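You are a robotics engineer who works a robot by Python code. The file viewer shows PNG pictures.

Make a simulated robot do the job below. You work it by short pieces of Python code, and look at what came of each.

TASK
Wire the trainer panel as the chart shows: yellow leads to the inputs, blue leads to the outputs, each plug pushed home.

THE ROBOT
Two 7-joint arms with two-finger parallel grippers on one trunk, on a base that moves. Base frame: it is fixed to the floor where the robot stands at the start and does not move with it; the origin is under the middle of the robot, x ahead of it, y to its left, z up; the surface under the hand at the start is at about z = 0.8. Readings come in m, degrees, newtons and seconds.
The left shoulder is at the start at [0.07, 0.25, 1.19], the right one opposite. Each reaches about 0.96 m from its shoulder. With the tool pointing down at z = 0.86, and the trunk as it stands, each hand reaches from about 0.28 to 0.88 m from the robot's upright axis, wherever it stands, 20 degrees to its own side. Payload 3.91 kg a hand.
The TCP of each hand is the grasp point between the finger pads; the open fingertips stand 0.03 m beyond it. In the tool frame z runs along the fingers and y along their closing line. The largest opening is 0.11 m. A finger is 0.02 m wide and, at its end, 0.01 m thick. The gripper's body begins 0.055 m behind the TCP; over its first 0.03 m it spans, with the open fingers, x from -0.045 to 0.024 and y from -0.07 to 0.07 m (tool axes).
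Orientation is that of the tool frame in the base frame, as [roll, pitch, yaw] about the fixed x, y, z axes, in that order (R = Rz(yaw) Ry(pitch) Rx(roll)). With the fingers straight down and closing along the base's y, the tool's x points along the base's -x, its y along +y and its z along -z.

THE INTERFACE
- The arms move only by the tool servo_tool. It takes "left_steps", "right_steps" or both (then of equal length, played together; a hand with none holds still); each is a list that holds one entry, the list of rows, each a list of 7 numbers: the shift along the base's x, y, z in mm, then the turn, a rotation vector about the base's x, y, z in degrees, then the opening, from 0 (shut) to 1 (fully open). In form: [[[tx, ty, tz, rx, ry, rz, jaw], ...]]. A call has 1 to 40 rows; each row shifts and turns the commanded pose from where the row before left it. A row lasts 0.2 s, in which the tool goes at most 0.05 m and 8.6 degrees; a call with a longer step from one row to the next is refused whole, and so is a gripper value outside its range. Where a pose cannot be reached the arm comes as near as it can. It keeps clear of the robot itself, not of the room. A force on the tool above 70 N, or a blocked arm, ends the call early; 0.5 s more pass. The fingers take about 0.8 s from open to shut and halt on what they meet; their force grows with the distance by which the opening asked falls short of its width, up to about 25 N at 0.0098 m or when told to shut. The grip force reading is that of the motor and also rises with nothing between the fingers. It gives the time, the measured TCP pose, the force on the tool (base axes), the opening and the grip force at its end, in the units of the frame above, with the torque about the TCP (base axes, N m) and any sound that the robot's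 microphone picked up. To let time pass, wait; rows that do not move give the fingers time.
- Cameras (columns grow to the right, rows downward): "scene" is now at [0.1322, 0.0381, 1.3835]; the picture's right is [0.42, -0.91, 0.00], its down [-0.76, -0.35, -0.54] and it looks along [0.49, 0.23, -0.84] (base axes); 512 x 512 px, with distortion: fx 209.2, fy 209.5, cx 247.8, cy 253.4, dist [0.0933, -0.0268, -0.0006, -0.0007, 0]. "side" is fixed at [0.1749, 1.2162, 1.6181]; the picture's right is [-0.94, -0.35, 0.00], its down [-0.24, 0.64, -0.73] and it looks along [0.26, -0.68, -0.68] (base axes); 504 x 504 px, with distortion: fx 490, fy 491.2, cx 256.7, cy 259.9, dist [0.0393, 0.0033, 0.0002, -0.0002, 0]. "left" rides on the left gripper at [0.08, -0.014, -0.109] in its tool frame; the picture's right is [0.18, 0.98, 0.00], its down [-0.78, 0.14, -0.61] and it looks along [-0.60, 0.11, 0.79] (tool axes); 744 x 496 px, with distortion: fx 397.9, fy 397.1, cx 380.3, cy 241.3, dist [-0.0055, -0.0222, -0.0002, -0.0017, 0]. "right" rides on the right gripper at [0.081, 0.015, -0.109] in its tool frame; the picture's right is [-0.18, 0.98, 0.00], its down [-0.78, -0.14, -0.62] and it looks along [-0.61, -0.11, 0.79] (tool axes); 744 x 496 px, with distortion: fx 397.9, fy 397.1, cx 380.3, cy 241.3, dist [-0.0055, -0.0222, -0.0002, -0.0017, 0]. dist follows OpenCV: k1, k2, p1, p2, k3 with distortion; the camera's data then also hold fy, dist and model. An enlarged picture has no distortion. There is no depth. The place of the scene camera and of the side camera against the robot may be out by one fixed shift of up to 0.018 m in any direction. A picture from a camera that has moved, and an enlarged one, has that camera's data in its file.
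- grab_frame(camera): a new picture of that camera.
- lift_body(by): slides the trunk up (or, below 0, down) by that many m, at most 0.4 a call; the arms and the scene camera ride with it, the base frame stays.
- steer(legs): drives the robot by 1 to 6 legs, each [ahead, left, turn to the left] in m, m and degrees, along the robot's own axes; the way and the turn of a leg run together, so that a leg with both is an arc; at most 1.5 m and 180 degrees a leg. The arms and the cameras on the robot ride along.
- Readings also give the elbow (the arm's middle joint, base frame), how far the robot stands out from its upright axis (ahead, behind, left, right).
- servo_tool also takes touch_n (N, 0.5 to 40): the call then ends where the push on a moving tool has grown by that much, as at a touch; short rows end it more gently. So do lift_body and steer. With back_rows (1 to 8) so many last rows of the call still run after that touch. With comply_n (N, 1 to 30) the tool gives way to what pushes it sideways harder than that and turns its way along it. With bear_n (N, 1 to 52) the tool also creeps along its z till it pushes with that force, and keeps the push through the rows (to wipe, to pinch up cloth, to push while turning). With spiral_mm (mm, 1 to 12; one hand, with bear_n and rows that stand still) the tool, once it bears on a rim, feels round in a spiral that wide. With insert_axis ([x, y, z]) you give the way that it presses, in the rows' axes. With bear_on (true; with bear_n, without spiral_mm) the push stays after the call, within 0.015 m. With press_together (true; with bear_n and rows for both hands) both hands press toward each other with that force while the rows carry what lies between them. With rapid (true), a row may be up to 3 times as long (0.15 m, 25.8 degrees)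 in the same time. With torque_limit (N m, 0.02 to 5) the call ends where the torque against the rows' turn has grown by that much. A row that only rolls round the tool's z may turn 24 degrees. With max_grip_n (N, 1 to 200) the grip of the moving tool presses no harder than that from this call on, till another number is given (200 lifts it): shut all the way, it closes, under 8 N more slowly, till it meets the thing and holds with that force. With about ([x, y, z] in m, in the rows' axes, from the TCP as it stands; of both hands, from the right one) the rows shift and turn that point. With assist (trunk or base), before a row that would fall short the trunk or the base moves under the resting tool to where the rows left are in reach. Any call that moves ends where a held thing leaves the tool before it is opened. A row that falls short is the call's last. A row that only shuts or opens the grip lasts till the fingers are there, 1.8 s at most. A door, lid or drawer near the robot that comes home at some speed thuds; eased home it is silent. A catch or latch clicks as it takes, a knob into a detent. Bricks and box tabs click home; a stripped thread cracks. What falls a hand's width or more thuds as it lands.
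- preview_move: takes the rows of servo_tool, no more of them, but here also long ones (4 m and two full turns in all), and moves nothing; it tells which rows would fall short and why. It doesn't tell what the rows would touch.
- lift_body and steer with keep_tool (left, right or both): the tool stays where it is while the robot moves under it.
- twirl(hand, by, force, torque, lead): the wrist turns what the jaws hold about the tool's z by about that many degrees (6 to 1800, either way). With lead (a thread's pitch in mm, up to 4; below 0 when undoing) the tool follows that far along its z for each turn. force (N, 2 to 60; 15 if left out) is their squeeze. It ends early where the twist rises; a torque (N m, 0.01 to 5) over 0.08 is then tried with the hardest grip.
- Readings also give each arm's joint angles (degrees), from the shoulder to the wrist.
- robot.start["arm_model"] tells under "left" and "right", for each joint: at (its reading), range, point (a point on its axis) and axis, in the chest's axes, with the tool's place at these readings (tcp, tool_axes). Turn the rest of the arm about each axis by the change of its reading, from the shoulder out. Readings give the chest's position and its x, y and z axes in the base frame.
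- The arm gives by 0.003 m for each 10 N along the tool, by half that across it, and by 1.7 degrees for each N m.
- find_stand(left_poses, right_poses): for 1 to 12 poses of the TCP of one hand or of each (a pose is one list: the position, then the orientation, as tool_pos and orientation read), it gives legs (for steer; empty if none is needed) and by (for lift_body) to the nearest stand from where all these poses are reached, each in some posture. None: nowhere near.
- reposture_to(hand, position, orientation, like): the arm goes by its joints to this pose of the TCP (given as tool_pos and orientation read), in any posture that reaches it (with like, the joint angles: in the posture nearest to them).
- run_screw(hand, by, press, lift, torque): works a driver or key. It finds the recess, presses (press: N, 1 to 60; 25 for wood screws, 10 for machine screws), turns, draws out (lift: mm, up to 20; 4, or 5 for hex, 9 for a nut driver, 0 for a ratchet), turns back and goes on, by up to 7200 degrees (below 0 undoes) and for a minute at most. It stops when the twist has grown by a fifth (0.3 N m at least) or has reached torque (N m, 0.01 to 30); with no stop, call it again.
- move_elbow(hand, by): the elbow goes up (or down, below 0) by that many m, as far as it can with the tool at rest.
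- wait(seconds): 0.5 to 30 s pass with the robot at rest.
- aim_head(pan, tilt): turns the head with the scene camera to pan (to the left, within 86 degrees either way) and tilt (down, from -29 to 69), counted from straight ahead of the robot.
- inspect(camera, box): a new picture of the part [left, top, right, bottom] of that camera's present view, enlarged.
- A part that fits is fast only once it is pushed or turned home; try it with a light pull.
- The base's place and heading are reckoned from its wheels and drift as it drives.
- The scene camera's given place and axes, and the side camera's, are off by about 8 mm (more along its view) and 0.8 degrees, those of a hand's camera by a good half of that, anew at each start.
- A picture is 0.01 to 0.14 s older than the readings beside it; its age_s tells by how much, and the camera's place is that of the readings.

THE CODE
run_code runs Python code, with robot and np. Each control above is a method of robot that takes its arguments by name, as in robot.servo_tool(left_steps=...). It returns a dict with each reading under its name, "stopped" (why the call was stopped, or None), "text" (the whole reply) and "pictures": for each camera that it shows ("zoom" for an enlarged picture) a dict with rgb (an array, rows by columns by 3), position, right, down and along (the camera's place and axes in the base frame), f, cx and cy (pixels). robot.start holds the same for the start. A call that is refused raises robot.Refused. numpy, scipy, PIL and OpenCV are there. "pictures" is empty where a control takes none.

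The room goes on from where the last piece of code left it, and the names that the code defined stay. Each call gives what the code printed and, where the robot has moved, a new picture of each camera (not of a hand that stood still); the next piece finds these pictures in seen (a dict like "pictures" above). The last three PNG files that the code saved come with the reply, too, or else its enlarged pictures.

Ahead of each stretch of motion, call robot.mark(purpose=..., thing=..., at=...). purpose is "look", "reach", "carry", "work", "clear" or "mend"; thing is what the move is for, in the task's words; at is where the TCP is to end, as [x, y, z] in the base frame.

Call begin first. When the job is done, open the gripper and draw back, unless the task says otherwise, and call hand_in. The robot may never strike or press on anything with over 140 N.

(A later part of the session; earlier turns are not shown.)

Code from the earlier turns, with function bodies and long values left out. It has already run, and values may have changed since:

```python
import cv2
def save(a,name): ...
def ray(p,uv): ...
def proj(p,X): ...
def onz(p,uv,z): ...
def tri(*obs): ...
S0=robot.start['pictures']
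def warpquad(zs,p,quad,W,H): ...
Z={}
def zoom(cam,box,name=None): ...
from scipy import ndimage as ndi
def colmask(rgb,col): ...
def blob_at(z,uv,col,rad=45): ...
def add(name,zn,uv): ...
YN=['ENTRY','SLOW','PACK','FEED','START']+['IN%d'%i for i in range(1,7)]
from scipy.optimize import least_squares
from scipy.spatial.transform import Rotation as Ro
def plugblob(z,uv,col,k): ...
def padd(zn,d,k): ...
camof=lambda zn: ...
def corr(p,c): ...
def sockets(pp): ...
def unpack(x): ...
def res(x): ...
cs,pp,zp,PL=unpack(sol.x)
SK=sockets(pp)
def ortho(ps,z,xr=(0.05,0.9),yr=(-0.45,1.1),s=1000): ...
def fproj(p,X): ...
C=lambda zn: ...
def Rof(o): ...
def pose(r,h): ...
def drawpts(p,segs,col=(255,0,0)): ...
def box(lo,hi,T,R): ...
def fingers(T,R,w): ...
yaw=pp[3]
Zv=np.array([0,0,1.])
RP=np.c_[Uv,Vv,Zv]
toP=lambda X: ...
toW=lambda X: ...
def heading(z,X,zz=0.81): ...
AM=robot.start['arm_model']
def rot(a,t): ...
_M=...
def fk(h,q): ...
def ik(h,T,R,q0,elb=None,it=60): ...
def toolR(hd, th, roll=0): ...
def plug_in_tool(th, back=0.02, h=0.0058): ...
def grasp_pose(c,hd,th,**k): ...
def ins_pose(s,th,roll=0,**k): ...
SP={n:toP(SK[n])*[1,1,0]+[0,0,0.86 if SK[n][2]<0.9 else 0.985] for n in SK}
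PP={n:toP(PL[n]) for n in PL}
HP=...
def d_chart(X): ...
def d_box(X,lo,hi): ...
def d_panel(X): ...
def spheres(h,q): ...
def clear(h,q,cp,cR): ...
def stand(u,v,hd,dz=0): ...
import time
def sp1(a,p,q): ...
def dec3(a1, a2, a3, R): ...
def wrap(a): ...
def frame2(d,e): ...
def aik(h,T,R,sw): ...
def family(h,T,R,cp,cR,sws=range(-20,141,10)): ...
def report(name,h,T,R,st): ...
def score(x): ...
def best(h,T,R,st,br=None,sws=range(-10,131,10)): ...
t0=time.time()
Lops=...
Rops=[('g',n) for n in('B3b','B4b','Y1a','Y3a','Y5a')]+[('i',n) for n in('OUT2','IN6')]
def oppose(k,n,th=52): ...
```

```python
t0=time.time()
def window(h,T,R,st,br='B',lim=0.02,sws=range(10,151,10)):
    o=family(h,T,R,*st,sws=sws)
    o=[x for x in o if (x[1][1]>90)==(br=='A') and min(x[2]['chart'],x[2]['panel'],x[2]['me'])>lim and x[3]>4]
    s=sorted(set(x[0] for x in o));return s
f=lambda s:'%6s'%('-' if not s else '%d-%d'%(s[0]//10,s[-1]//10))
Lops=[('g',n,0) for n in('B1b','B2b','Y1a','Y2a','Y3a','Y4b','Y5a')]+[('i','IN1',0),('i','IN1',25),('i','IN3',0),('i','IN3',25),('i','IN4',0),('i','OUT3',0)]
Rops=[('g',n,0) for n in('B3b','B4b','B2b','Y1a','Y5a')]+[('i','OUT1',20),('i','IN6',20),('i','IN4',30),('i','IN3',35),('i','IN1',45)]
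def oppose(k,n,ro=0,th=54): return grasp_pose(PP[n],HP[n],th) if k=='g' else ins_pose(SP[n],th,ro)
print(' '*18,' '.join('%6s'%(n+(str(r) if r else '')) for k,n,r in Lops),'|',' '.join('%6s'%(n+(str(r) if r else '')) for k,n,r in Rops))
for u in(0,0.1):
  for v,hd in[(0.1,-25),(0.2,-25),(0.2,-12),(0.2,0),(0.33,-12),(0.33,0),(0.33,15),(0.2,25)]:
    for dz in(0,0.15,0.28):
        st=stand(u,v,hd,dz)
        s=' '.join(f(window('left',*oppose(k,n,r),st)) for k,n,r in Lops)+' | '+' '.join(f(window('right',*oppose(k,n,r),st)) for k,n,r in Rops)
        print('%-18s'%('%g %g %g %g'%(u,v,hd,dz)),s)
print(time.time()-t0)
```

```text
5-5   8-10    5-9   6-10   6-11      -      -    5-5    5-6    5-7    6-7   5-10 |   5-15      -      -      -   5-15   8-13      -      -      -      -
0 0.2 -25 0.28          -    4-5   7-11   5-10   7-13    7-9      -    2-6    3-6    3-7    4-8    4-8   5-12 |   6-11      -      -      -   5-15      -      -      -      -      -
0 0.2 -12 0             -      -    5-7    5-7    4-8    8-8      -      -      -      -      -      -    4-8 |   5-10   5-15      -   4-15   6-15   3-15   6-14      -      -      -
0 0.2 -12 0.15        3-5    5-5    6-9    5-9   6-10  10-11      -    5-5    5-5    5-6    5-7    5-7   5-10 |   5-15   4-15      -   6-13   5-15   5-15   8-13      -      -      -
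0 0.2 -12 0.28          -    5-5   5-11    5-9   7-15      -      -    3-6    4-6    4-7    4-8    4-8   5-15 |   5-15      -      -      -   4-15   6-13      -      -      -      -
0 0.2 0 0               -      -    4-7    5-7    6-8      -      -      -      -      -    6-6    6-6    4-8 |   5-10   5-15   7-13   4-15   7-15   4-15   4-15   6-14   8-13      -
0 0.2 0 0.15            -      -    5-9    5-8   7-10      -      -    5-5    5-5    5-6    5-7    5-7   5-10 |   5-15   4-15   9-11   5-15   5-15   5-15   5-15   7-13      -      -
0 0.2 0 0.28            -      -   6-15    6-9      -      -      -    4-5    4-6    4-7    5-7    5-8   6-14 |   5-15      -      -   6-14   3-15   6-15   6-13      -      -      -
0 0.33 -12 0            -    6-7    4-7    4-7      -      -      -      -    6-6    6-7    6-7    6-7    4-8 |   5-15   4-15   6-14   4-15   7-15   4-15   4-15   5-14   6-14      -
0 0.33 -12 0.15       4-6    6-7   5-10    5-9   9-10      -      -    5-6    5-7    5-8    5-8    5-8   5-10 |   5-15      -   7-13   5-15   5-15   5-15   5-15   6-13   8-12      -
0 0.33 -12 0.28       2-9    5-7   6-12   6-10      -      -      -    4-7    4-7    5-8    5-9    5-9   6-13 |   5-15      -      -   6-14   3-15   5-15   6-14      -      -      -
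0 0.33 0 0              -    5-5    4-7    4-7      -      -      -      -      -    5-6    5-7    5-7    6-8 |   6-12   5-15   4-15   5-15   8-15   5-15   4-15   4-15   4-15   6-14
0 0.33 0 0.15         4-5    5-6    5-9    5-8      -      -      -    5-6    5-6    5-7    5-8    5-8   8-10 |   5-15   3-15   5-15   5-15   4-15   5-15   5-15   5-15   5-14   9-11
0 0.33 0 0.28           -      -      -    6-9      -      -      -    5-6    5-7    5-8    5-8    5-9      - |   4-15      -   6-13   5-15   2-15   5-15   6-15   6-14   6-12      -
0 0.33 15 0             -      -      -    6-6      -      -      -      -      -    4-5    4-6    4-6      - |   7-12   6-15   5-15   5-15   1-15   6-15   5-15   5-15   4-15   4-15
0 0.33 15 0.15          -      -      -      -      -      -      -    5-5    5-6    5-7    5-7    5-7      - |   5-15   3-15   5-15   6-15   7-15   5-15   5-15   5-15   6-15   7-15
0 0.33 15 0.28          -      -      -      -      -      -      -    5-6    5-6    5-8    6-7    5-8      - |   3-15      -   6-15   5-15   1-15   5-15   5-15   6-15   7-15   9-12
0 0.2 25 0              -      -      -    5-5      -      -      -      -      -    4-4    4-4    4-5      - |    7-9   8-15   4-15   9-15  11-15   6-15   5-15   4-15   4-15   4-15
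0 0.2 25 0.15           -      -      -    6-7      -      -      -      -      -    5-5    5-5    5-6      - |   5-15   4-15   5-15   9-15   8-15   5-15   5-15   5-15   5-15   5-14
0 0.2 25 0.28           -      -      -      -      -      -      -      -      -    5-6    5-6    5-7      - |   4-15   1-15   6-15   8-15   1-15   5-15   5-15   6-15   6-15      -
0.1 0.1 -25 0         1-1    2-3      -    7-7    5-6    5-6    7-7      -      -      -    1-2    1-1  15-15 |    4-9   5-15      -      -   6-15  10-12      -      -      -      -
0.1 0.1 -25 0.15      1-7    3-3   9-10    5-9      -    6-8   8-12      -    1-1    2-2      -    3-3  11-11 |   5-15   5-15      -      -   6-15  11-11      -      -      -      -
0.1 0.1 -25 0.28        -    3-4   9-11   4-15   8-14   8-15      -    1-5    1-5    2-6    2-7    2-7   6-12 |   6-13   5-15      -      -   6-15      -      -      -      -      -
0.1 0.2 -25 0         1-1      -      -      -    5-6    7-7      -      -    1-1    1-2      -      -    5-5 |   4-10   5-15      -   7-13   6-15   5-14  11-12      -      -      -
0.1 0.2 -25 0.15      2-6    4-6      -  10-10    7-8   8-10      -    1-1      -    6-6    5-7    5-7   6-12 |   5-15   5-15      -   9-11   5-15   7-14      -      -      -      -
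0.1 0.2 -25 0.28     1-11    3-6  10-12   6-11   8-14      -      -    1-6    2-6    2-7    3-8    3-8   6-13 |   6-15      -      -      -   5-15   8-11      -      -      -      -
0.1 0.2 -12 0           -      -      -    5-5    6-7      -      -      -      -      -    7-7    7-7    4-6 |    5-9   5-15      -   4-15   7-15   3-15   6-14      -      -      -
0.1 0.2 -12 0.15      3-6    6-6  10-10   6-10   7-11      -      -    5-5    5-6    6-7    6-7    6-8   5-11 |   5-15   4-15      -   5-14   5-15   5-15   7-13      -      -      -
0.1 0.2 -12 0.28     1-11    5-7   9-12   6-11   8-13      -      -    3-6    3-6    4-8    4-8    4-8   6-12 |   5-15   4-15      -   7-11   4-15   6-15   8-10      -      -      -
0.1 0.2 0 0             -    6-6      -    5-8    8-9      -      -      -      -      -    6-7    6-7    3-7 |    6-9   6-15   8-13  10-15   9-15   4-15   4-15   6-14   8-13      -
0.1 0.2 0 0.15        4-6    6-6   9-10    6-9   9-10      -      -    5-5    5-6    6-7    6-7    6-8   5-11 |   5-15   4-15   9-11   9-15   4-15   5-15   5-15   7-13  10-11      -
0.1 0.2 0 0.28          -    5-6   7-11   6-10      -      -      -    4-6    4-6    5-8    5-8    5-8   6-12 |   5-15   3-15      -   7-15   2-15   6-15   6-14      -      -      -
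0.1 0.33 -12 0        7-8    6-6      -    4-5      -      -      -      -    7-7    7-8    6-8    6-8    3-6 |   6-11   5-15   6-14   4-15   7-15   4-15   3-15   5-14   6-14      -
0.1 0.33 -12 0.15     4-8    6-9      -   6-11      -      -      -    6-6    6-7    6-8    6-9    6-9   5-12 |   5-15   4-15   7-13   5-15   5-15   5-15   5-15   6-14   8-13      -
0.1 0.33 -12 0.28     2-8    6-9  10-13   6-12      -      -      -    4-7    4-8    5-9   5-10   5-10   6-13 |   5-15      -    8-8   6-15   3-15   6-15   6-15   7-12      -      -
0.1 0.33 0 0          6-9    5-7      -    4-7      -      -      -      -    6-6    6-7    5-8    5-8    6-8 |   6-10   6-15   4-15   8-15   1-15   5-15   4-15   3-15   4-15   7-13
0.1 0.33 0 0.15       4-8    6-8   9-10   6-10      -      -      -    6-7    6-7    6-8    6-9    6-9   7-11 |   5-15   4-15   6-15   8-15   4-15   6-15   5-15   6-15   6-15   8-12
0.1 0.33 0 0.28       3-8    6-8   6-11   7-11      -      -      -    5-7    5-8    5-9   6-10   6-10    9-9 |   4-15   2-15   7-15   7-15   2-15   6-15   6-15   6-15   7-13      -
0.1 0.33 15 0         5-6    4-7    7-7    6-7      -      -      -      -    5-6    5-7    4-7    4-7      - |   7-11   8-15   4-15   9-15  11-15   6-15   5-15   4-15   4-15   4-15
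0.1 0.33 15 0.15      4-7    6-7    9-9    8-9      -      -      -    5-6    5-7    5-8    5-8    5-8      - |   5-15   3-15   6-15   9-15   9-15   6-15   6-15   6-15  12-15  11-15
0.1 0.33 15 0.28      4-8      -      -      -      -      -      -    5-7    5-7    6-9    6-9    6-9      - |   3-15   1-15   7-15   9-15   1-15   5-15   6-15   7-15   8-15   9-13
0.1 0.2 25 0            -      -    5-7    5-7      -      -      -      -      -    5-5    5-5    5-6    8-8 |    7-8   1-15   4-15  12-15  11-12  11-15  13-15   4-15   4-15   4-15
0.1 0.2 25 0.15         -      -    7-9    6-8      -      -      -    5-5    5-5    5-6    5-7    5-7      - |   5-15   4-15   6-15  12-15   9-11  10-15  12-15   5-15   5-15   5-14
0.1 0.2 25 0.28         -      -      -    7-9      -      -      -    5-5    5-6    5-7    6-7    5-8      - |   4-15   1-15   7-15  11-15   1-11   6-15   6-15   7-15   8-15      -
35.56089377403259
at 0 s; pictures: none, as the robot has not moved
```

```python
t0=time.time()
OPS={'B1a90':grasp_pose(PP['B1a'],205,90,back=0.027),'B1a80':grasp_pose(PP['B1a'],205,80,back=0.025),
'B2b':grasp_pose(PP['B2b'],59,50),'B3a':grasp_pose(PP['B3a'],-76,83,back=0.026),'B3b':grasp_pose(PP['B3b'],-82,50),'B4b':grasp_pose(PP['B4b'],25,50),
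'Y1a':grasp_pose(PP['Y1a'],89,50),'Y2a':grasp_pose(PP['Y2a'],-102,50),'Y2b':grasp_pose(PP['Y2b'],-90,50),'trail':grasp_pose([0.43,0.16],-110,50),'Y3a':grasp_pose(PP['Y3a'],84,50),'Y3b':grasp_pose(PP['Y3b'],84,50),'Y4b':grasp_pose(PP['Y4b'],61,50),'Y5b':grasp_pose(PP['Y5b'],14,50),
'IN1':ins_pose(SP['IN1'],50,40),'IN3':ins_pose(SP['IN3'],50,25),'IN6':ins_pose(SP['IN6'],50,0),'OUT3':ins_pose(SP['OUT3'],50,0),'ENTRY':ins_pose(SP['ENTRY'],50,55),'OUT5':ins_pose(SP['OUT5'],80,65,back=0.025),'BUZZ':ins_pose(SP['BUZZER'],83,85,back=0.026)}
print(' '*18,' '.join('%6s'%n for n in OPS))
for u in(0,0.06):
  for v,hd in[(0.33,0),(0.33,10),(0.4,-8),(0.4,0),(0.4,10),(0.47,0),(0.47,10)]:
    for dz in(0,0.08):
        st=stand(u,v,hd,dz)
        print('%-18s'%('%g %g %g %g'%(u,v,hd,dz)),' '.join(f(window('right',*OPS[n],st,lim=0.015)) for n in OPS))
print(time.time()-t0)
```

```text
B1a90  B1a80    B2b    B3a    B3b    B4b    Y1a    Y2a    Y2b  trail    Y3a    Y3b    Y4b    Y5b    IN1    IN3    IN6   OUT3  ENTRY   OUT5   BUZZ
0 0.33 0 0              -      -   4-15   6-14   6-11   5-15   5-15    5-8    5-8    5-8   7-15   7-15   7-15   8-15   7-14   4-15   4-15   5-15   5-15   5-15   5-15
0 0.33 0 0.08           -      -   5-15   5-15   5-15   4-15   5-15    5-9    6-9    5-9   6-15   6-15   6-15   6-15   8-13   5-15   4-15   5-15   7-14   4-15   5-15
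0 0.33 10 0             -      -   4-15   6-14   6-11   5-15   5-15    5-8    6-8    5-8   7-15      -   3-15   1-15   4-15   4-15   4-15   6-15   3-15   6-15   6-15
0 0.33 10 0.08          -      -   5-15   6-15   5-15   4-15   5-15    5-9    6-8    5-9   6-15   5-15   7-15   2-15   5-15   5-15   5-15   6-15   4-15   5-15   5-15
0 0.4 -8 0              -      -   4-15   5-15   5-15   4-15   5-15    5-8    5-8    5-8   6-15   7-15   7-15   7-15   7-14   4-15   4-15   5-15   6-14   5-15   5-15
0 0.4 -8 0.08           -      -   5-15   5-15   5-15      -   5-15    5-9    5-9    5-9   6-15   6-15   6-15   5-15   8-13   5-15   4-15   5-15   7-14   4-15   4-15
0 0.4 0 0               -      -   4-15   6-15   6-15   4-15   5-15    5-8    6-8    5-8   7-15   7-15   8-15   8-15   5-15   4-15   4-15   6-15   3-15   5-15   5-15
0 0.4 0 0.08            -      -   5-15   5-15   5-15   3-15   5-15    5-9    6-9    5-9   6-15   6-15   6-15   5-15   6-14   4-15   5-15   6-15   4-15   4-15   4-15
0 0.4 10 0              -      -   5-15   6-15   6-15   5-15   6-15    6-8    6-8    6-8   8-15      -   1-15   1-15   4-15   4-15   5-15   7-15   3-15   5-15   6-15
0 0.4 10 0.08           -      -   5-15   5-15   5-15   3-15   5-15    5-9    6-8    5-9   5-15   5-15   3-15   1-15   6-15   5-15   5-15   6-15   4-15   4-15   5-15
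0 0.47 0 0              -      -   5-15   6-15   6-15      -   5-15    5-8    6-8    5-8   7-15   8-14   8-15   8-15   6-15   4-15   5-15   6-15   3-15   5-15   5-15
0 0.47 0 0.08           -      -   5-15   5-15   5-15      -   5-15    5-9    6-9    5-9   6-15   6-15   6-15   5-15   6-15   5-15   5-15   6-15   4-15   4-15   4-15
0 0.47 10 0          5-14   6-10   5-15   6-15   6-15   3-15   6-15    6-8    6-8    6-8   3-14   1-14   1-15   1-15   6-15   5-15   5-15   7-15   4-15   5-15   5-15
0 0.47 10 0.08       6-11   7-10   6-15   5-15   5-15      -   5-15    6-9    6-9    6-9   7-15   3-15   2-15   2-15   6-15   5-15   5-15   6-15   4-15   3-15   4-14
0.06 0.33 0 0           -      -   4-15   6-13   6-10   5-15   5-15    5-8    5-8    5-8      -      -   8-15   2-15   7-13   4-15   4-15   6-15   5-14   6-15   6-15
0.06 0.33 0 0.08        -      -   5-15   5-15   5-15   4-15   5-15    5-9    6-9    5-9   6-15   6-15   5-15   4-15   8-13   5-15   4-15   6-15   8-14   5-15   5-15
0.06 0.33 10 0          -      -   4-15   7-13   6-10   6-15   6-15    5-8    6-8    5-8      -      -   1-15  10-15   4-15   4-15   4-15   6-15   3-15   6-15   7-15
0.06 0.33 10 0.08       -      -   5-15   6-15   6-15   5-15   6-15    6-9    6-9    6-9   5-15   4-15   9-15   1-15   5-14   5-15   5-15   6-15   4-15   5-15   6-15
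0.06 0.4 -8 0           -      -   4-15   6-15   6-15   5-15   5-15    5-8    5-8    5-8   7-15   7-15   7-15   8-15   7-14   4-15   4-15   6-15   7-14   5-15   5-15
0.06 0.4 -8 0.08        -      -   5-15   5-15   5-15   4-15   5-15    5-9    6-8    5-9   6-15   6-15   6-15   5-15   8-13   5-15   5-15   5-15   8-14   4-15   5-15
0.06 0.4 0 0            -      -   4-15   6-14   6-15   5-15   5-15    5-8    6-8    5-8   7-15      -   9-15   1-15   5-14   3-15   4-15   6-15   3-15   5-15   6-15
0.06 0.4 0 0.08         -      -   5-15   5-15   5-15   4-15   5-15    6-9    6-8    6-9   5-15   5-15   6-15   7-15   6-14   4-15   5-15   6-15   4-15   4-15   5-15
0.06 0.4 10 0       10-11      -   5-15   7-14   7-15   5-15   6-15    6-8    6-8    6-8      -      -   1-15  10-15   4-15   4-15   5-15   7-15   3-15   6-15   7-15
0.06 0.4 10 0.08        -      -   6-15   6-15   6-15   4-15   6-15    6-8    6-8    6-9   5-15   3-14   1-15   1-15   7-15   5-15   5-15   6-15   4-15   4-15   5-15
0.06 0.47 0 0           -      -   5-15   6-15   6-15   4-15   6-15    6-8    6-8    6-8   5-14   9-14   1-15   1-15   6-15   4-15   5-15   7-15   3-15   5-15   6-15
0.06 0.47 0 0.08        -      -   6-15   5-15   5-15      -   5-15    6-9    6-8    6-9   5-15   5-15   7-15   6-15   7-15   5-15   5-15   6-15   4-15   4-15   4-15
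0.06 0.47 10 0       5-15  11-14   6-15   7-15   7-15   4-15   6-15    6-8    7-7    6-8   1-14   1-13  10-14  10-15   6-15   5-15   6-15   8-15   4-15   6-15   6-15
0.06 0.47 10 0.08    6-14   6-13   6-15   6-15   6-15   2-15   6-15    6-8    6-8    6-8   9-14  10-14   1-15   8-15   7-15   5-15   6-15   6-15   4-15   4-15   5-14
21.781118392944336
at 0 s; pictures: none, as the robot has not moved
```

```python
T,R=pose(robot.start,'left');p=C('l0')
for uv in[(117,281),(62,380),(655,343),(697,430)]:
    v=R.T@ray(p,uv)[0];o=R.T@(p['position']-T);print(uv,o+v*(0.024-o[0])/v[0])
robot.mark(purpose='look',thing='room to the left of the robot',at=list(robot.start['right_tool_pos']))
r=robot.aim_head(pan=72,tilt=35)
print(r['text'])
```

```text
(117, 281) [ 0.024  -0.0538 -0.0571]
(62, 380) [ 0.024  -0.0516 -0.0781]
(655, 343) [ 0.024   0.0594 -0.0562]
(697, 430) [ 0.024   0.0566 -0.0765]
clock: 1.6
left_tool_pos: [0.441, 0.4583, 1.2507]
left_orientation: [-179.9, -0.1, -179.8]
left_ft_force: [0.5, -0.3, 0.5]
left_moment: [-0.04, 0.0, 0.01]
left_gripper_width: 0.1103
left_finger_force: 0.1
left_joint angles: [-2.2, 119.1, 20.5, 107.3, 123.2, -96.4, 25.2]
left_elbow: [0.0959, 0.5961, 1.3919]
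right_tool_pos: [0.5006, 0.0281, 1.2902]
right_orientation: [-179.8, -0.1, -180.0]
right_ft_force: [-0.2, 0.7, -0.4]
right_moment: [-0.01, 0.0, -0.03]
right_gripper_width: 0.11
right_finger_force: 0.0
right_joint angles: [107.7, 10.3, -67.6, 87.4, -72.0, 115.3, -95.4]
right_elbow: [0.4451, -0.3011, 1.3183]
trunk travel left (down, up): [-0.625, 0.315]
robot x, y, heading: [-0.004, -0.0027, 0.1]
stands out: [0.545, 0.29, 0.683, 0.378]
chest position: [0.0024, 0.0032, 1.1902]
chest axes: [[1.0, 0.0, -0.0032], [0.0, 1.0, -0.0017], [0.0032, 0.0017, 1.0]]
head pan, tilt: [71.9, 35.0]
at 2 s; pictures: scene, side
```

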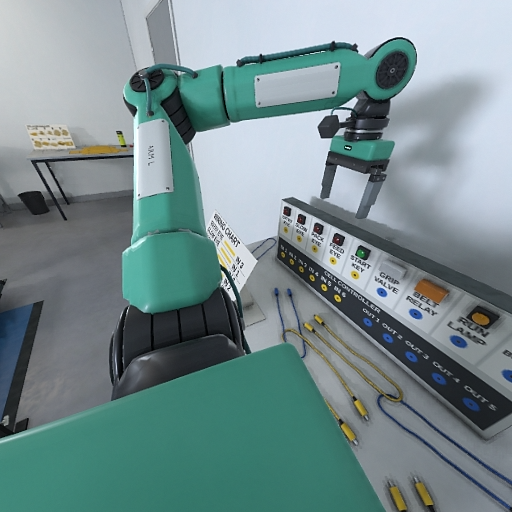

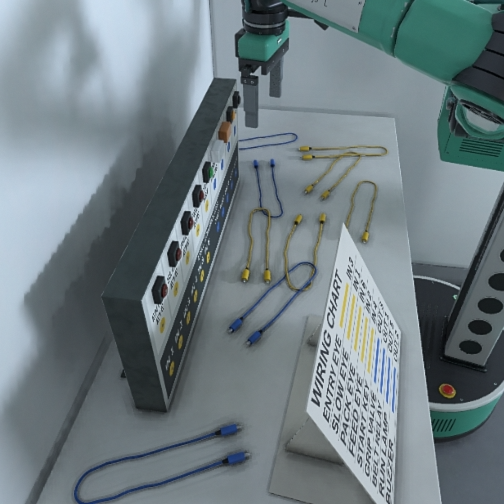

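```python
robot.mark(purpose='reach',thing='blue lead in front of the inputs',at=list(toW([0.497,0.585,1.29])))
r=robot.steer(legs=[[0.006,0.475,21.8]])
print(r['text'])
r=robot.aim_head(pan=-36,tilt=52)
LAST=r
print(toP(r['chest position']),toP(r['right_tool_pos']),r['robot x, y, heading'])
```

```text
clock: 5.1
left_tool_pos: [0.1554, 1.048, 1.2511]
left_orientation: [-179.9, -0.1, -158.2]
left_ft_force: [0.6, 0.4, -0.4]
left_moment: [0.0, 0.02, -0.02]
left_gripper_width: 0.1103
left_finger_force: 0.0
left_joint angles: [-2.2, 119.2, 20.5, 107.3, 123.3, -96.4, 25.2]
left_elbow: [-0.2139, 1.0521, 1.3902]
right_tool_pos: [0.3703, 0.6727, 1.2893]
right_orientation: [-179.9, -0.1, -158.2]
right_ft_force: [0.1, -1.1, 0.2]
right_moment: [0.03, 0.02, -0.01]
right_gripper_width: 0.11
right_finger_force: 0.1
right_joint angles: [107.7, 10.3, -67.6, 87.4, -72.1, 115.2, -95.4]
right_elbow: [0.4405, 0.3454, 1.3187]
trunk travel left (down, up): [-0.625, 0.315]
robot x, y, heading: [-0.0825, 0.4628, 21.6]
stands out: [0.545, 0.29, 0.682, 0.378]
chest position: [-0.0801, 0.4644, 1.1894]
chest axes: [[0.9286, 0.371, -0.0032], [-0.371, 0.9286, -0.0014], [0.0025, 0.0025, 1.0]]
head pan, tilt: [72.0, 35.0]
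[0.0176 0.4711 1.1894] [0.5012 0.5822 1.2892] [-0.0825, 0.4627, 21.6]
at 7 s; pictures: scene, right, left, side
```

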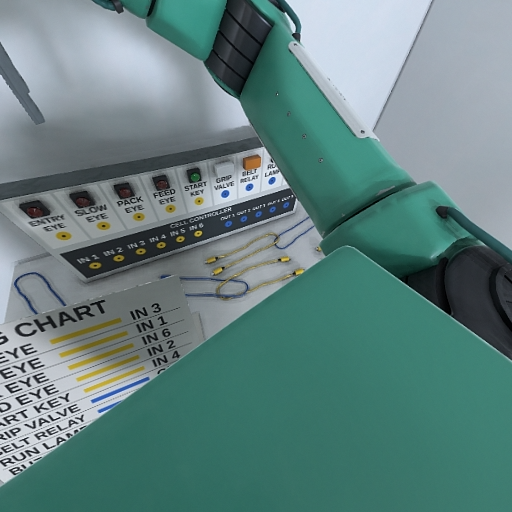

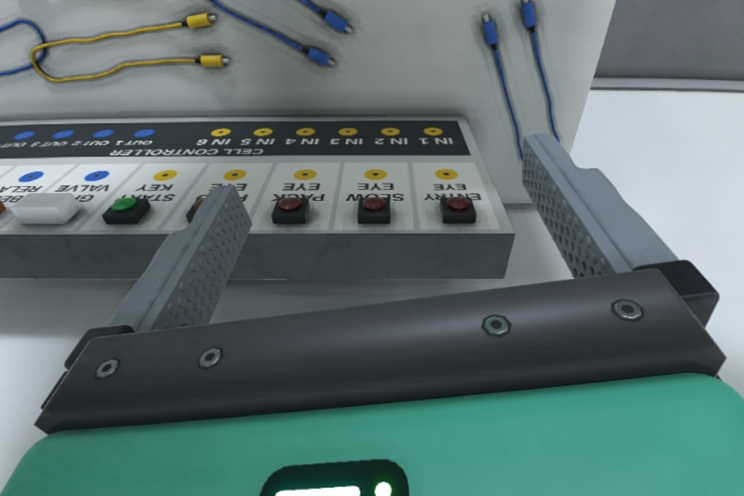

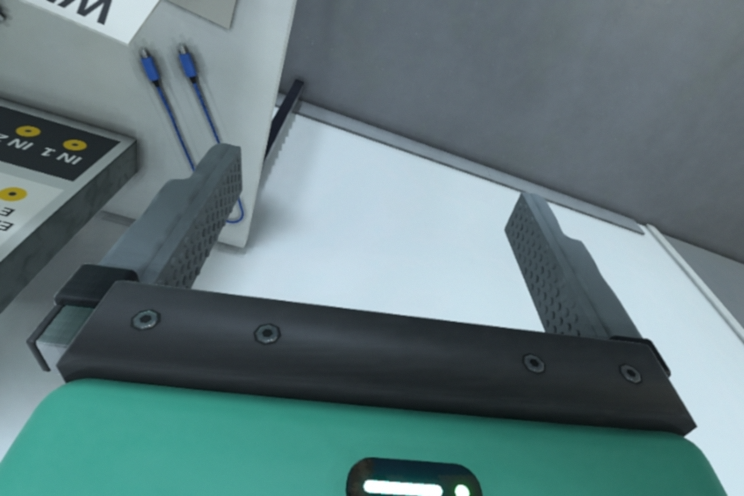

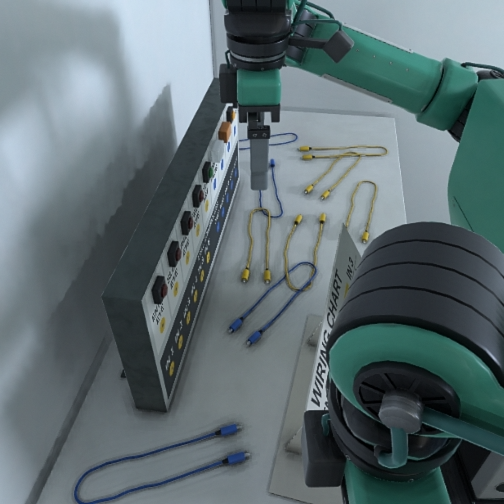

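```python
H='right'
SL={}  # sockets in the panel's own frame (u=0 on the face, v left, z from the lower row)
for i in range(6): SL['IN%d'%(i+1)]=np.array([0,0.325-0.06*i,0])
for i in range(5): SL['OUT%d'%(i+1)]=np.array([0,-0.085-0.06*i,0])
for i,nm in enumerate(['ENTRY','SLOW','PACK','FEED','START','GRIP','BELT','LAMP','BUZZER']): SL[nm]=np.array([0,(4-i)*0.74/9,0.1247])
print(max(np.abs(toP(SK[n])-toP(SK['START'])-(SL[n]-SL['START'])).max() for n in SL))
CAL=dict(m=np.zeros(6),O=SK['START']-[0,0,0.1248],yaw=yaw,tilt=np.zeros(2),s=1.0)
def panelR(c): return Ro.from_euler('xyz',[c['tilt'][0],c['tilt'][1],c['yaw']]).as_matrix()
def sock(n,c=None):
    c=c or CAL;return c['O']+panelR(c)@(SL[n]*c['s'])
camT0=np.array([0.081,0.015,-0.109])
_T,_R=pose(robot.start,'right')
def camR(p): return np.c_[p['right'],p['down'],p['along']]
def relcam(r,p):
    T,R=pose(r,'right');return R.T@(p['position']-T),R.T@camR(p)
g=robot.grab_frame(camera='right');print(g.keys())
print(relcam(robot.start,S0['right']));print(relcam(LAST,seen['right']))
print({k:v for k,v in seen['right'].items() if k!='rgb'});print({k:v for k,v in g['pictures']['right'].items() if k!='rgb'})
print(LAST['right_tool_pos'],LAST['right_orientation'])
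```

```text
0.0005095126014909579
dict_keys(['stopped', 'text', 'taken', 'pictures'])
(array([ 0.0801,  0.0147, -0.1076]), array([[-0.177 , -0.774 , -0.6079],
       [ 0.9843, -0.1408, -0.1072],
       [-0.0025, -0.6173,  0.7867]]))
(array([ 0.08  ,  0.0135, -0.1076]), array([[-0.1769, -0.7755, -0.6061],
       [ 0.9842, -0.1396, -0.1087],
       [-0.0003, -0.6156,  0.788 ]]))
{'position': array([0.2909, 0.6563, 1.3969]), 'right': array([-0.2012,  0.9795, -0.0017]), 'down': array([0.7725, 0.1598, 0.6145]), 'along': array([ 0.6023,  0.1224, -0.7889]), 'f': 397.9, 'cx': 380.3, 'cy': 241.3, 'fy': 397.1, 'dist': array([-0.0055, -0.0222, -0.0002, -0.0017,  0.    ]), 'model': 'radial', 'age_s': 0.027}
{'position': array([0.2909, 0.6563, 1.3969]), 'right': array([-0.2012,  0.9795, -0.0017]), 'down': array([0.7725, 0.1598, 0.6145]), 'along': array([ 0.6023,  0.1224, -0.7889]), 'f': 397.9, 'cx': 380.3, 'cy': 241.3, 'fy': 397.1, 'dist': array([-0.0055, -0.0222, -0.0002, -0.0017,  0.    ]), 'model': 'radial', 'age_s': 0.027}
[0.3701, 0.6732, 1.2892] [-179.9, -0.1, -158.2]
at 7 s; pictures: none, as the robot has not moved
```

```python
def cc(p,m=None):
    m=CAL['m'] if m is None else m
    q=dict(p);Rc=camR(p);u_,_,v_=np.linalg.svd(Rc);Rc=u_@v_
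    q['position']=p['position']+Rc@m[:3];Rn=Rc@Ro.from_rotvec(m[3:]).as_matrix()
    q['right'],q['down'],q['along']=Rn.T;return q
def rframe(): return robot.grab_frame(camera='right')['pictures']['right']
def zoom_at(cam,p,X,half,asp=None):
    uv=fproj(p,X)[0];h,w=p['rgb'].shape[:2];asp=w/h
    hx=half*asp;l=int(np.clip(uv[0]-hx,0,max(0,w-2*hx)));t=int(np.clip(uv[1]-half,0,max(0,h-2*half)))
    return robot.inspect(camera=cam,box=[l,t,min(w,int(l+2*hx)),min(h,int(t+2*half))])['pictures']['zoom']
def rectify(p,O,a,b,half,res):
    t=np.arange(-half,half+res/2,res);g=np.stack(np.meshgrid(t,t),-1)
    q=fproj(p,O+g.reshape(-1,2)@np.array([a,b])).reshape(*g.shape).astype(np.float32)
    return cv2.remap(p['rgb'],q[...,0],q[...,1],cv2.INTER_LINEAR,borderValue=(0,0,0)),g
def find_sock(p,n,half=0.028):
    Rp=panelR(CAL);a,b=-Rp[:,1],-Rp[:,2];O=sock(n)
    im,g=rectify(p,O,a,b,half,0.0002)
    m=ndi.binary_fill_holes(ndi.binary_opening(colmask(im,'y' if n in YN else 'b'),iterations=1))
    lab,k=ndi.label(m);bestc=None
    for l in range(1,k+1):
        mm=lab==l
        if mm.sum()<5000: continue
        e=g[mm&~ndi.binary_erosion(mm)]
        c=np.linalg.lstsq(np.c_[2*e,np.ones(len(e))],(e**2).sum(1),rcond=None)[0];rad=np.sqrt(c[2]+c[:2]@c[:2])
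        sd=np.std(np.linalg.norm(e-c[:2],axis=1))
        if bestc is None or sd<bestc[2]: bestc=(O+g[mm].mean(0)@np.array([a,b]),rad,sd)
    return bestc
OBS=[]
def meas_socks(names=None,verbose=False,maxd=0.8,tag=None):
    p0=rframe();p=cc(p0);new=[]
    for n in (names or SL):
        if n in FILLED: continue
        X=sock(n);uv=fproj(p,X)[0];d=np.linalg.norm(X-p['position'])
        if not(10<uv[0]<734 and 10<uv[1]<486) or d>maxd or (X-p['position'])@panelR(CAL)[:,0]/d<0.25: continue
        z=cc(zoom_at('right',p,X,max(42,0.032*400/d)));b=find_sock(z,n)
        if b is None or b[2]>0.00045 or not 0.011<b[1]<0.015:
            if verbose: print(n,'rejected',b and (round(b[1],4),round(b[2],5)))
            continue
        v=camR(z).T@(b[0]-z['position']);new.append(dict(n=n,p={k:p0[k] for k in('position','right','down','along')},v=v/np.linalg.norm(v),d=d,view=len(VIEWS),off=(b[0]-X)@panelR(CAL)))
        if verbose: print(n,'d %.3f r %.4f sd %.5f'%(d,b[1],b[2]),((b[0]-X)@panelR(CAL)*1000).round(1))
    if new: VIEWS.append(tag);OBS.extend(new)
    return new
FILLED=set();VIEWS=[]
# fingertip corners seen in the start picture (zooms r5, r6), as rays in the camera frame
FO=[]
for zn,uv,X in[('r5',(457,63),(0.0095,-0.055,0.0295)),('r5',(503,155),(-0.0095,-0.055,0.0295)),('r6',(200,68),(0.0095,0.055,0.0295)),('r6',(194,178),(-0.0095,0.055,0.0295))]:
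    FO.append((camR(Z[zn]).T@ray(Z[zn],uv)[0],np.array(X)))
RC0=relcam(robot.start,S0['right'])[1];u_,_,v_=np.linalg.svd(RC0+relcam(LAST,seen['right'])[1]);RC0=u_@v_
ZT=[]
def calib(verbose=True):
    nv=len(VIEWS)
    def un(x): return dict(m=x[:6],O=x[6:9],yaw=x[9],tilt=x[10:12],s=x[12])
    def rs(x):
        c=un(x);r=[];cache={}
        for o in OBS:
            k=o['view']
            if k not in cache:
                q=cc(o['p'],c['m']);e=x[13+6*k:19+6*k];cache[k]=(q['position']+e[:3],Ro.from_rotvec(e[3:]).as_matrix()@camR(q))
            P_,R_=cache[k];w=R_.T@(sock(o['n'],c)-P_);w/=np.linalg.norm(w)
            r+=list((w-o['v'])/(0.0003+0.00008/o['d']))
        Rm=RC0@Ro.from_rotvec(c['m'][3:]).as_matrix();Pm=camT0+RC0@c['m'][:3]
        for v,X in FO:
            w=Rm.T@(X-Pm);r+=list((w-v*np.linalg.norm(w))/0.0007)
        r+=list(c['m'][:3]/0.003)+list(c['m'][3:]/0.005)+list(c['tilt']/0.002)+[(c['s']-1)/0.004,(c['O'][2]-0.86)/0.004]
        e=x[13:].reshape(-1,6);r+=list((e[:,:3]/0.0004).ravel())+list((e[:,3:]/0.001).ravel())
        return np.array(r)
    x0=np.r_[CAL['m'],CAL['O'],CAL['yaw'],CAL['tilt'],CAL['s'],np.zeros(6*nv)]
    s=least_squares(rs,x0,x_scale=0.001,loss='soft_l1',max_nfev=15);CAL.update(un(s.x))
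    if verbose:
        sd=np.sqrt(np.diag(np.linalg.inv(s.jac.T@s.jac)))
        print('mount',(CAL['m'][:3]*1000).round(1),np.degrees(CAL['m'][3:]).round(2),'O(P)',toP(CAL['O']),'sd',(sd[6:9]*1000).round(1),'yaw',np.degrees(CAL['yaw']).round(2),'tilt',np.degrees(CAL['tilt']).round(2),'s',round(CAL['s'],4),'rms',np.sqrt(np.mean(s.fun**2)).round(2))
        print('last view err',(s.x[-6:-3]*1000).round(2),np.degrees(s.x[-3:]).round(2))
n=meas_socks(verbose=True,tag='stand');calib()
for i in range(2): robot.grab_frame(camera='right')
```

```text
IN1 rejected (np.float64(0.0133), np.float64(0.00051))
IN2 rejected (np.float64(0.0133), np.float64(0.00052))
IN3 rejected (np.float64(0.0132), np.float64(0.00048))
IN4 rejected (np.float64(0.0132), np.float64(0.00048))
IN5 rejected (np.float64(0.0132), np.float64(0.00053))
IN6 rejected (np.float64(0.0132), np.float64(0.00054))
OUT1 rejected (np.float64(0.0135), np.float64(0.00056))
OUT2 rejected (np.float64(0.0135), np.float64(0.00065))
OUT3 rejected (np.float64(0.0135), np.float64(0.00064))
OUT4 rejected (np.float64(0.0134), np.float64(0.00065))
ENTRY d 0.477 r 0.0132 sd 0.00010 [ -0.   -3.5 -12. ]
SLOW d 0.470 r 0.0132 sd 0.00011 [ -0.   -5.5 -12.1]
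PACK d 0.477 r 0.0133 sd 0.00012 [ -0.   -7.1 -12.2]
FEED d 0.499 r 0.0131 sd 0.00009 [  0.   -8.8 -12.4]
START d 0.532 r 0.0131 sd 0.00011 [ -0.  -10.2 -12.5]
GRIP d 0.575 r 0.0133 sd 0.00010 [  0.  -11.8 -12.6]
BELT d 0.626 r 0.0132 sd 0.00009 [ -0.  -12.9 -12.6]
mount [0.5 2.3 5.2] [-0.07 -0.12 -0.05] O(P) [0.6487 0.3282 0.8572] sd [2.4 1.9 2.9] yaw 11.97 tilt [0.09 0.  ] s 0.997 rms 0.45
last view err [-0.03  0.03  0.07] [-0.02 -0.01 -0.  ]
at 7 s; pictures: 058_zoom.png, 059_zoom.png, 060_zoom.png
```

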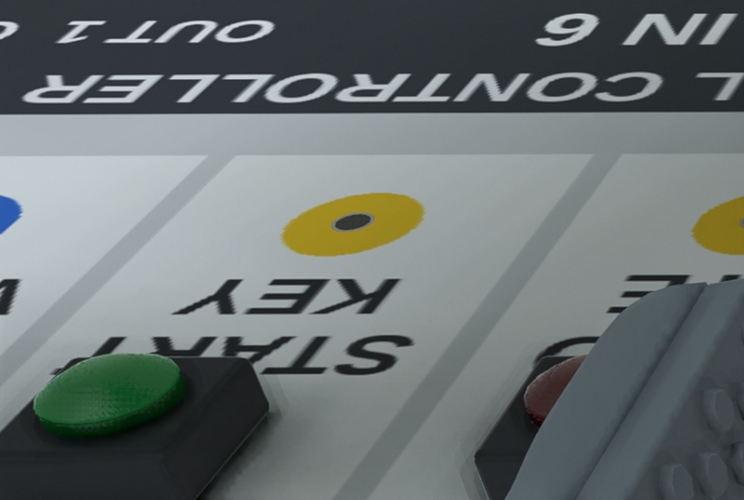

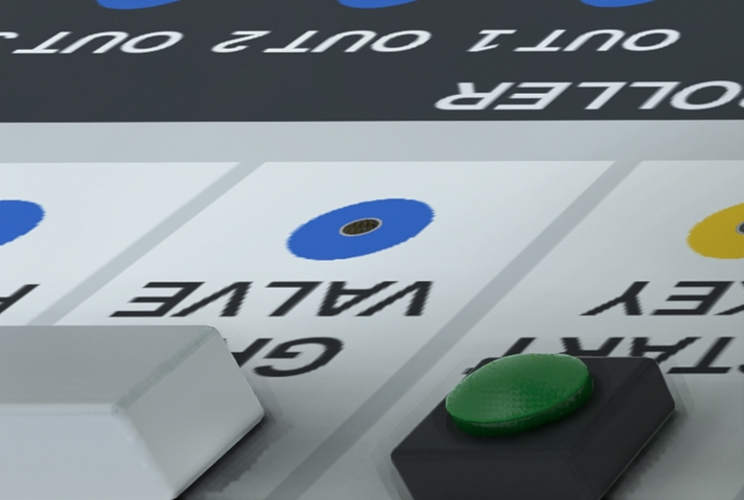

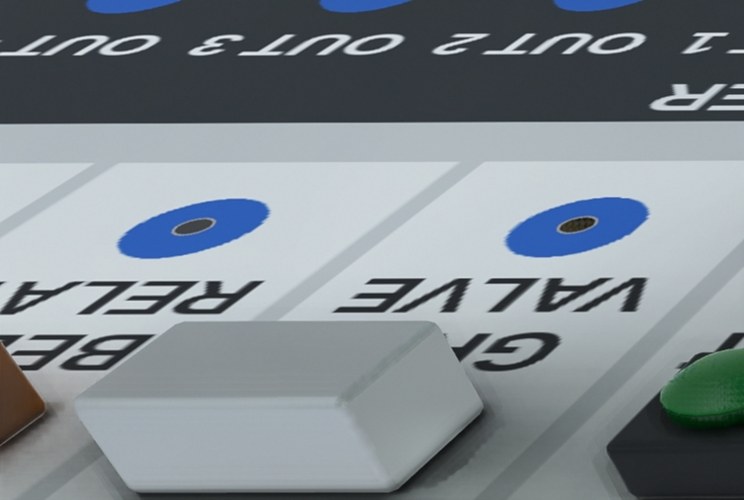

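```python
OBS.clear();VIEWS.clear()
n=meas_socks(tag='stand');print([o['n'] for o in n]);calib()
PR,PLn=0.007,0.028
_a=np.linspace(0,2*np.pi,48,endpoint=False)
def cyl(front,ax,r=PR,L=PLn):
    e1=np.cross(ax,[0.03,0.05,1.]);e1/=np.linalg.norm(e1);e2=np.cross(ax,e1)
    c=np.outer(np.cos(_a),e1)+np.outer(np.sin(_a),e2);b=0.0005
    return np.r_[front+c*(r-b),front-ax*b+c*r,front-ax*(L-b)+c*r,front-ax*L+c*(r-b)]
def hullpts(p,X):
    q=fproj(p,X);return q[cv2.convexHull(q.astype(np.float32),returnPoints=False)[:,0]]
def sdist(poly,pts):
    e=np.roll(poly,-1,0)-poly;L=np.linalg.norm(e,axis=1);k=L>1e-6;e=e[k]/L[k,None];pl=poly[k]
    n=np.c_[e[:,1],-e[:,0]];n*=np.sign(((pl-pl.mean(0))*n).sum(1))[:,None]
    return (pts@n.T-(pl*n).sum(1)).max(1)
def hdv(h): return np.array([np.cos(np.radians(h)),np.sin(np.radians(h)),0])
def body_contour(z,X,col):
    d=(X-z['position'])@z['along'];pxmm=z['f']/d/1000
    m=ndi.binary_closing(colmask(cv2.GaussianBlur(z['rgb'],(0,0),0.8),col),iterations=1)
    k=max(3,int(5.5*pxmm)|1);m0=m
    m=cv2.morphologyEx(ndi.binary_fill_holes(m).astype(np.uint8),cv2.MORPH_OPEN,cv2.getStructuringElement(cv2.MORPH_ELLIPSE,(k,k)))
    lab,n=ndi.label(m);uv=fproj(z,X)[0]
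    if n==0: return None,pxmm
    cen=np.array(ndi.center_of_mass(m,lab,range(1,n+1)))[:,::-1];l=np.argmin(np.linalg.norm(cen-uv,axis=1))+1
    mm=ndi.binary_dilation(lab==l,iterations=max(1,int(1.2*pxmm)))&m0
    c=max(cv2.findContours(mm.astype(np.uint8),cv2.RETR_EXTERNAL,cv2.CHAIN_APPROX_NONE)[0],key=len)[:,0].astype(float)
    return c,pxmm
def ztab(): return ZTAB if ZTAB is not None else CAL['O'][2]-0.060
ZTAB=None
def draw_plug(z,front,ax,c=None,im=None):
    im=z['rgb'].copy() if im is None else im
    for X in(cyl(front,ax),cyl(front+ax*0.0095,ax,0.00275,0.0095)):
        cv2.polylines(im,[(hullpts(z,X)*16).astype(np.int32)],True,(255,0,0),1,cv2.LINE_AA,4)
    return im
def fit_plug(X,hd,col,cam='right',freez=False,p0=None):
    # X, hd: world guess of the body's centre and the pin's heading
    X=np.r_[X[:2],ztab()+PR]
    p=cc(rframe()) if cam=='right' else p0
    d=np.linalg.norm(X-p['position']);z=zoom_at(cam,p,X,max(42,0.04*p['f']/d))
    z=cc(z) if cam=='right' else fixcam(z,cam)
    c,pxmm=body_contour(z,X,col)
    if c is None: return None
    c0=onz(z,c.mean(0),X[2])[0]
    def rs(x):
        ax=hdv(x[2]);cen=np.r_[x[:2],X[2]+(x[3] if freez else 0)]
        return (sdist(hullpts(z,cyl(cen+ax*PLn/2,ax)),c)+0.5)/pxmm
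    ss=[least_squares(rs,np.r_[c0[:2],hd+dh,[0]*freez],x_scale=np.r_[1e-3,1e-3,3,[1e-3]*freez],diff_step=None,loss='cauchy',f_scale=0.2) for dh in(0,-25,25)]
    s=min(ss,key=lambda s:s.cost);x=s.x;cen=np.r_[x[:2],X[2]+(x[3] if freez else 0)]
    h=hd+(x[2]-hd+90)%180-90
    return dict(c=cen,hd=h,med=np.median(np.abs(s.fun)),im=draw_plug(z,cen+hdv(h)*PLn/2,hdv(h)),d=d)
def montage(ims,name,w=500):
    ims=[cv2.resize(i,(int(i.shape[1]*330/i.shape[0]),330),interpolation=cv2.INTER_AREA) for i in ims]
    save(np.hstack(ims),name)
YD=np.degrees(yaw);ims=[]
PLUG={n:dict(c=PL[n].copy(),hd=HP[n]+YD) for n in PL}
for n in('B2a','B2b','Y1a','Y1b','B1a','B1b'):
    o=fit_plug(PLUG[n]['c'],PLUG[n]['hd'],n[0].lower());ims.append(o['im'])
    print(n,toP(o['c']),round(o['hd']-YD,1),round(o['med'],2),(toP(o['c']-PL[n])*1000).round(1));PLUG[n]=dict(c=o['c'],hd=o['hd'])
montage(ims[:3],'a.png');montage(ims[3:],'b.png')
```

```text
['IN1', 'IN2', 'IN3', 'IN4', 'IN5', 'IN6', 'OUT1', 'OUT2', 'OUT3', 'OUT4', 'ENTRY', 'SLOW', 'PACK', 'FEED', 'START', 'GRIP', 'BELT']
mount [1.7 1.8 5. ] [-0.28 -0.34 -0.06] O(P) [0.6491 0.3273 0.8581] sd [1.9 1.7 2.2] yaw 11.91 tilt [0.05 0.02] s 0.999 rms 0.49
last view err [-0.    0.    0.02] [-0.01 -0.01 -0.  ]
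B2a [0.5622 0.4932 0.8051] 65.1 0.21 [ 1.5 -5.8 -4.9]
B2b [0.5191 0.5206 0.8051] 58.6 0.21 [ 1.3 -5.9 -4.9]
Y1a [0.5664 0.3443 0.8051] 90.3 0.26 [ 1.5 -5.5 -4.9]
Y1b [0.5159 0.3399 0.8051] 99.3 0.33 [ 0.8 -4.5 -4.9]
B1a [0.5329 0.7257 0.8051] 204.7 0.18 [ 0.9 -5.8 -4.9]
B1b [0.5111 0.7727 0.8051] 204.6 0.18 [ 0.9 -6.7 -4.9]
at 7 s; pictures: a.png, b.png
```

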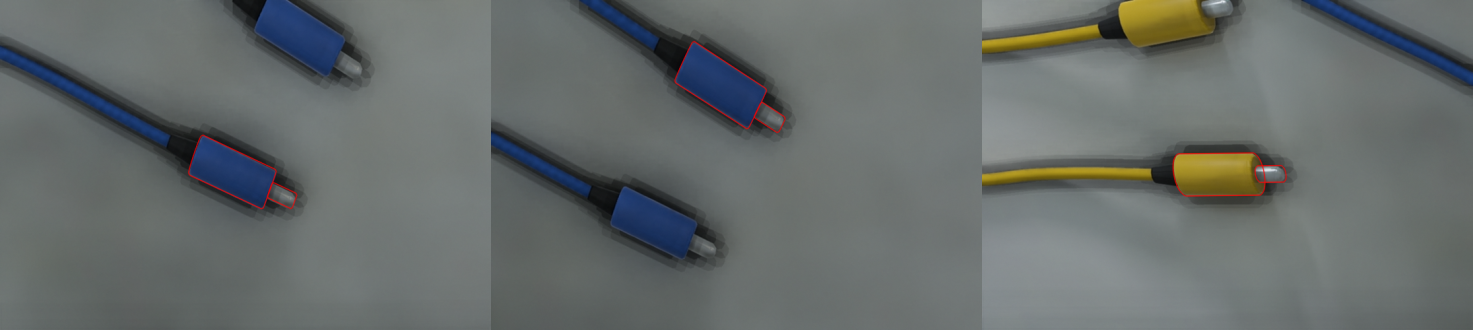

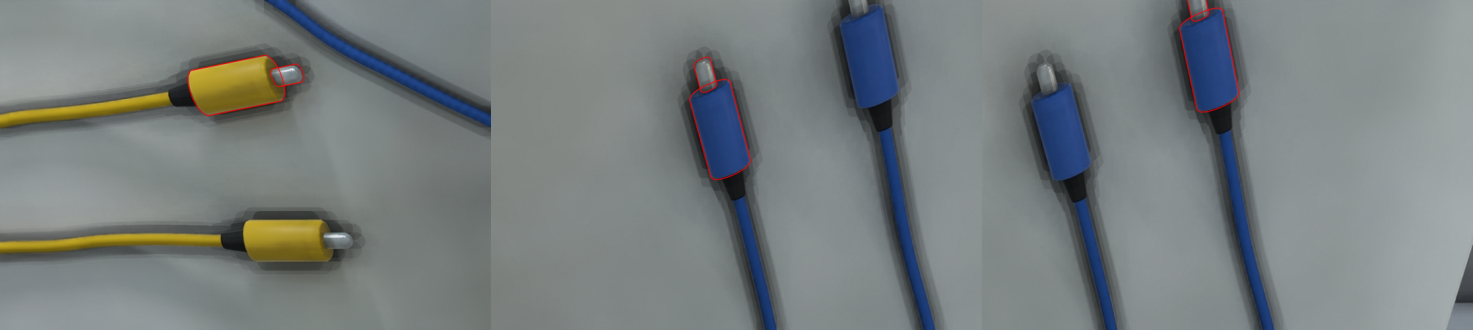

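```python
for n in PLUG:
    if n not in('B2a','B2b','Y1a','Y1b','B1a','B1b'): PLUG[n]['c']=PL[n]+toW([0.001,-0.006,-0.005])
from scipy.interpolate import CubicSpline, PchipInterpolator
def Rw(hd,th,roll=0): return RP@toolR(hd,th,roll)   # hd in the panel frame
ROFF=[]
def note_reading(r):
    global LAST
    if 'right_tool_pos' in r: LAST=r
    return r
def cur(): return pose(LAST,'right')
def chest():
    A=np.array(LAST['chest axes']).T;u_,_,v_=np.linalg.svd(A);return np.array(LAST['chest position']),u_@v_
def chestP():
    p,R=chest();return toP(p)-[0.001,-0.006,-0.002],RP.T@R
def params_of(R,roll=None):
    # heading, tilt for a tool frame with no roll
    Rp=RP.T@R;y=Rp[:,1];hd=np.degrees(np.arctan2(-y[0],y[1]));z=Rp[:,2]
    return hd,np.degrees(np.arctan2(-z[2],z@hdv(hd)))
def make_path(way,pt,vmax=0.040,wmax=7.0,ease=(True,True),nmin=3):
    # way: list of (position of the tool point pt [world], hd, th, roll, jaw); starts from the present pose
    T0,R0=cur();W=np.array([np.r_[w[0],w[1:5]] for w in way],float)
    W[0,:3]=T0+R0@pt
    dR=Ro.from_matrix(R0@Rw(*W[0,3:6]).T).as_rotvec()
    seg=np.sqrt((np.linalg.norm(np.diff(W[:,:3],axis=0),axis=1)/vmax)**2+(np.linalg.norm(np.diff(W[:,3:6],axis=0),axis=1)/wmax)**2)+1e-6
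    s=np.r_[0,np.cumsum(seg)];sp=PchipInterpolator(s,W)
    def at(u):
        w=sp(u);R=Ro.from_rotvec(dR*(1-u/s[-1])).as_matrix()@Rw(*w[3:6]);return w[:3]-R@pt,R,w[6]
    us=np.linspace(0,s[-1],200);Ps=[at(u) for u in us]
    c=np.r_[0,np.cumsum([max(np.linalg.norm(b[0]-a[0])/vmax,np.degrees(Ro.from_matrix(b[1]@a[1].T).magnitude())/wmax,1e-6) for a,b in zip(Ps,Ps[1:])])]
    n=max(nmin,int(np.ceil(c[-1])))
    while True:
        i=np.arange(n)+0.5;w=np.ones(n)
        if ease[0]: w=np.minimum(w,(i+0.4)/2.6)
        if ease[1]: w=np.minimum(w,(n-i+0.2)/3.0)
        if w.sum()>=c[-1]: break
        n+=1
    return [(T0,R0,W[0,6])]+[at(np.interp(x,c,us)) for x in np.cumsum(w)/w.sum()*c[-1]]
def rows_of(path):
    return [[float(v) for v in np.r_[(b[0]-a[0])*1000,np.degrees(Ro.from_matrix(b[1]@a[1].T).as_rotvec()),np.clip(b[2],0,1)]] for a,b in zip(path,path[1:])]
def swivel(q,h='right'):
    t,R,P,A=fk(h,q);d=P[5]-P[1];d/=np.linalg.norm(d);up=np.array([0,0,1.])-d*d[2];up/=np.linalg.norm(up);o=np.cross(up,d)*(1 if h=='left' else -1)
    e=P[3]-P[1];return np.degrees(np.arctan2(e@o,e@up))
def spheres(h,q):
    t,R,P,A=fk(h,q);S,E,W=P[1],P[3],P[5]
    L=[(S+(E-S)*s,0.065,0) for s in np.linspace(0.25,1,6)]+[(E+(W-E)*s,0.06-0.012*s,1) for s in np.linspace(0.15,1,7)]
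    L+=[(t+R@[0,0,-0.145],0.042,2),(t+R@[0,0,-0.12],0.038,2),(t+R@[0.088,0.015,-0.118],0.02,2),(t+R@[-0.027,0,-0.092],0.02,2)]
    L+=[(t+R@[0,y,z],0.026,2) for y in(-0.034,0,0.034) for z in(-0.075,-0.095)]
    return np.array([l[0] for l in L]),np.array([l[1] for l in L]),np.array([l[2] for l in L])
def simulate(path,q=None,every=3,show=True):
    q=np.array(LAST['right_joint angles'] if q is None else q,float);cp,cR=chest();st=chestP();worst={};out=[]
    for i,(T,R,j) in enumerate(path):
        q,e=ik('right',cR.T@(T-cp),cR.T@R,q,it=25);c=clear('right',q,*st);out.append(q)
        for k in c: worst[k]=min(worst.get(k,9),c[k])
        worst['err']=max(worst.get('err',0),e)
        if show and (i%every==0 or i==len(path)-1): print(i,toP(T).round(3),q.round(0).astype(int),'sw%d e%.3f'%(swivel(q),e),{k:int(v*1000) for k,v in c.items()})
    return out,{k:int(v*1000) for k,v in worst.items()}
def preview(rows): return robot.preview_move(right_steps=[rows])['text']
def go(path,check=True,**kw):
    rows=rows_of(path)
    if check:
        t=preview(rows)
        if 'every row is in reach' not in t: raise RuntimeError(t)
    r=note_reading(robot.servo_tool(right_steps=[rows],**kw));T,R=cur()
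    q=np.array(r['right_joint angles'])
    print('rows',len(rows),'t',r['clock'],'stop',r['stopped'],'err',((T-path[-1][0])*1000).round(1),np.degrees(Ro.from_matrix(R@path[-1][1].T).magnitude()).round(2),'F',toP(r['right_ft_force']).round(1),'w',r['right_gripper_width'],r['right_finger_force'],'q',q.round(0).astype(int),'sw%d'%swivel(q),{k:int(v*1000) for k,v in clear('right',q,*chestP()).items()},[l for l in r['text'].split('\n') if 'sound' in l or 'heard' in l])
    return r
TH=50;PT=plug_in_tool(TH)
def pre_pose(n,up=0.035,back=0.015):
    p=PLUG[n];ax=hdv(p['hd']);return p['c']+ax*PLn/2-ax*back+Zv*up
hd0=PLUG['B2a']['hd']-YD
W_=[(np.zeros(3),9.9,90,0,1.0),(toW([0.535,0.515,1.05]),42,64,0,0.5),(pre_pose('B2a'),hd0,TH,0,0.3)]
path=make_path(W_,PT);print(simulate(path)[1]);print(preview(rows_of(path)))
cp,cR=chest();T,R,_=path[-1]
for sw in range(60,141,20): print(sw,[q.round(0).astype(int).tolist() for q in aik('right',cR.T@(T-cp),cR.T@R,sw)])
```

```text
0 [0.501 0.582 1.289] [108  10 -68  87 -72 115 -96] sw96 e0.000 {'chart': 219, 'panel': 194, 'hpanel': 274, 'table': 358, 'me': 120}
3 [0.503 0.551 1.229] [ 102   17  -69  102  -82  109 -104] sw97 e0.000 {'chart': 226, 'panel': 156, 'hpanel': 221, 'table': 349, 'me': 141}
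6 [0.511 0.509 1.122] [  91   30  -73  121 -100   95 -118] sw99 e0.000 {'chart': 119, 'panel': 98, 'hpanel': 130, 'table': 329, 'me': 172}
9 [0.527 0.483 1.007] [  76   42  -79  127 -119   75 -135] sw99 e0.000 {'chart': 60, 'panel': 96, 'hpanel': 72, 'table': 243, 'me': 192}
12 [0.543 0.466 0.895] [  64   48  -84  122 -128   52 -153] sw97 e0.000 {'chart': 95, 'panel': 89, 'hpanel': 71, 'table': 114, 'me': 201}
14 [0.548 0.464 0.864] [  62   49  -86  118 -129   46 -158] sw96 e0.000 {'chart': 115, 'panel': 84, 'hpanel': 64, 'table': 79, 'me': 201}
{'chart': 55, 'panel': 84, 'hpanel': 64, 'table': 79, 'me': 120, 'err': 0}
every row is in reach
60 [[100, 38, -134, 118, 32, -23, 64], [100, 38, -134, 118, -148, 23, -116]]
80 [[81, 47, -110, 118, 48, -35, 36], [81, 47, -110, 118, -132, 35, -144]]
100 [[57, 48, -80, 118, 52, -48, 19], [57, 48, -80, 118, -128, 48, -161]]
120 [[35, 42, -54, 118, 50, -62, 5]]
140 [[21, 30, -34, 118, 46, -75, -8]]
at 7 s; pictures: scene, side
```

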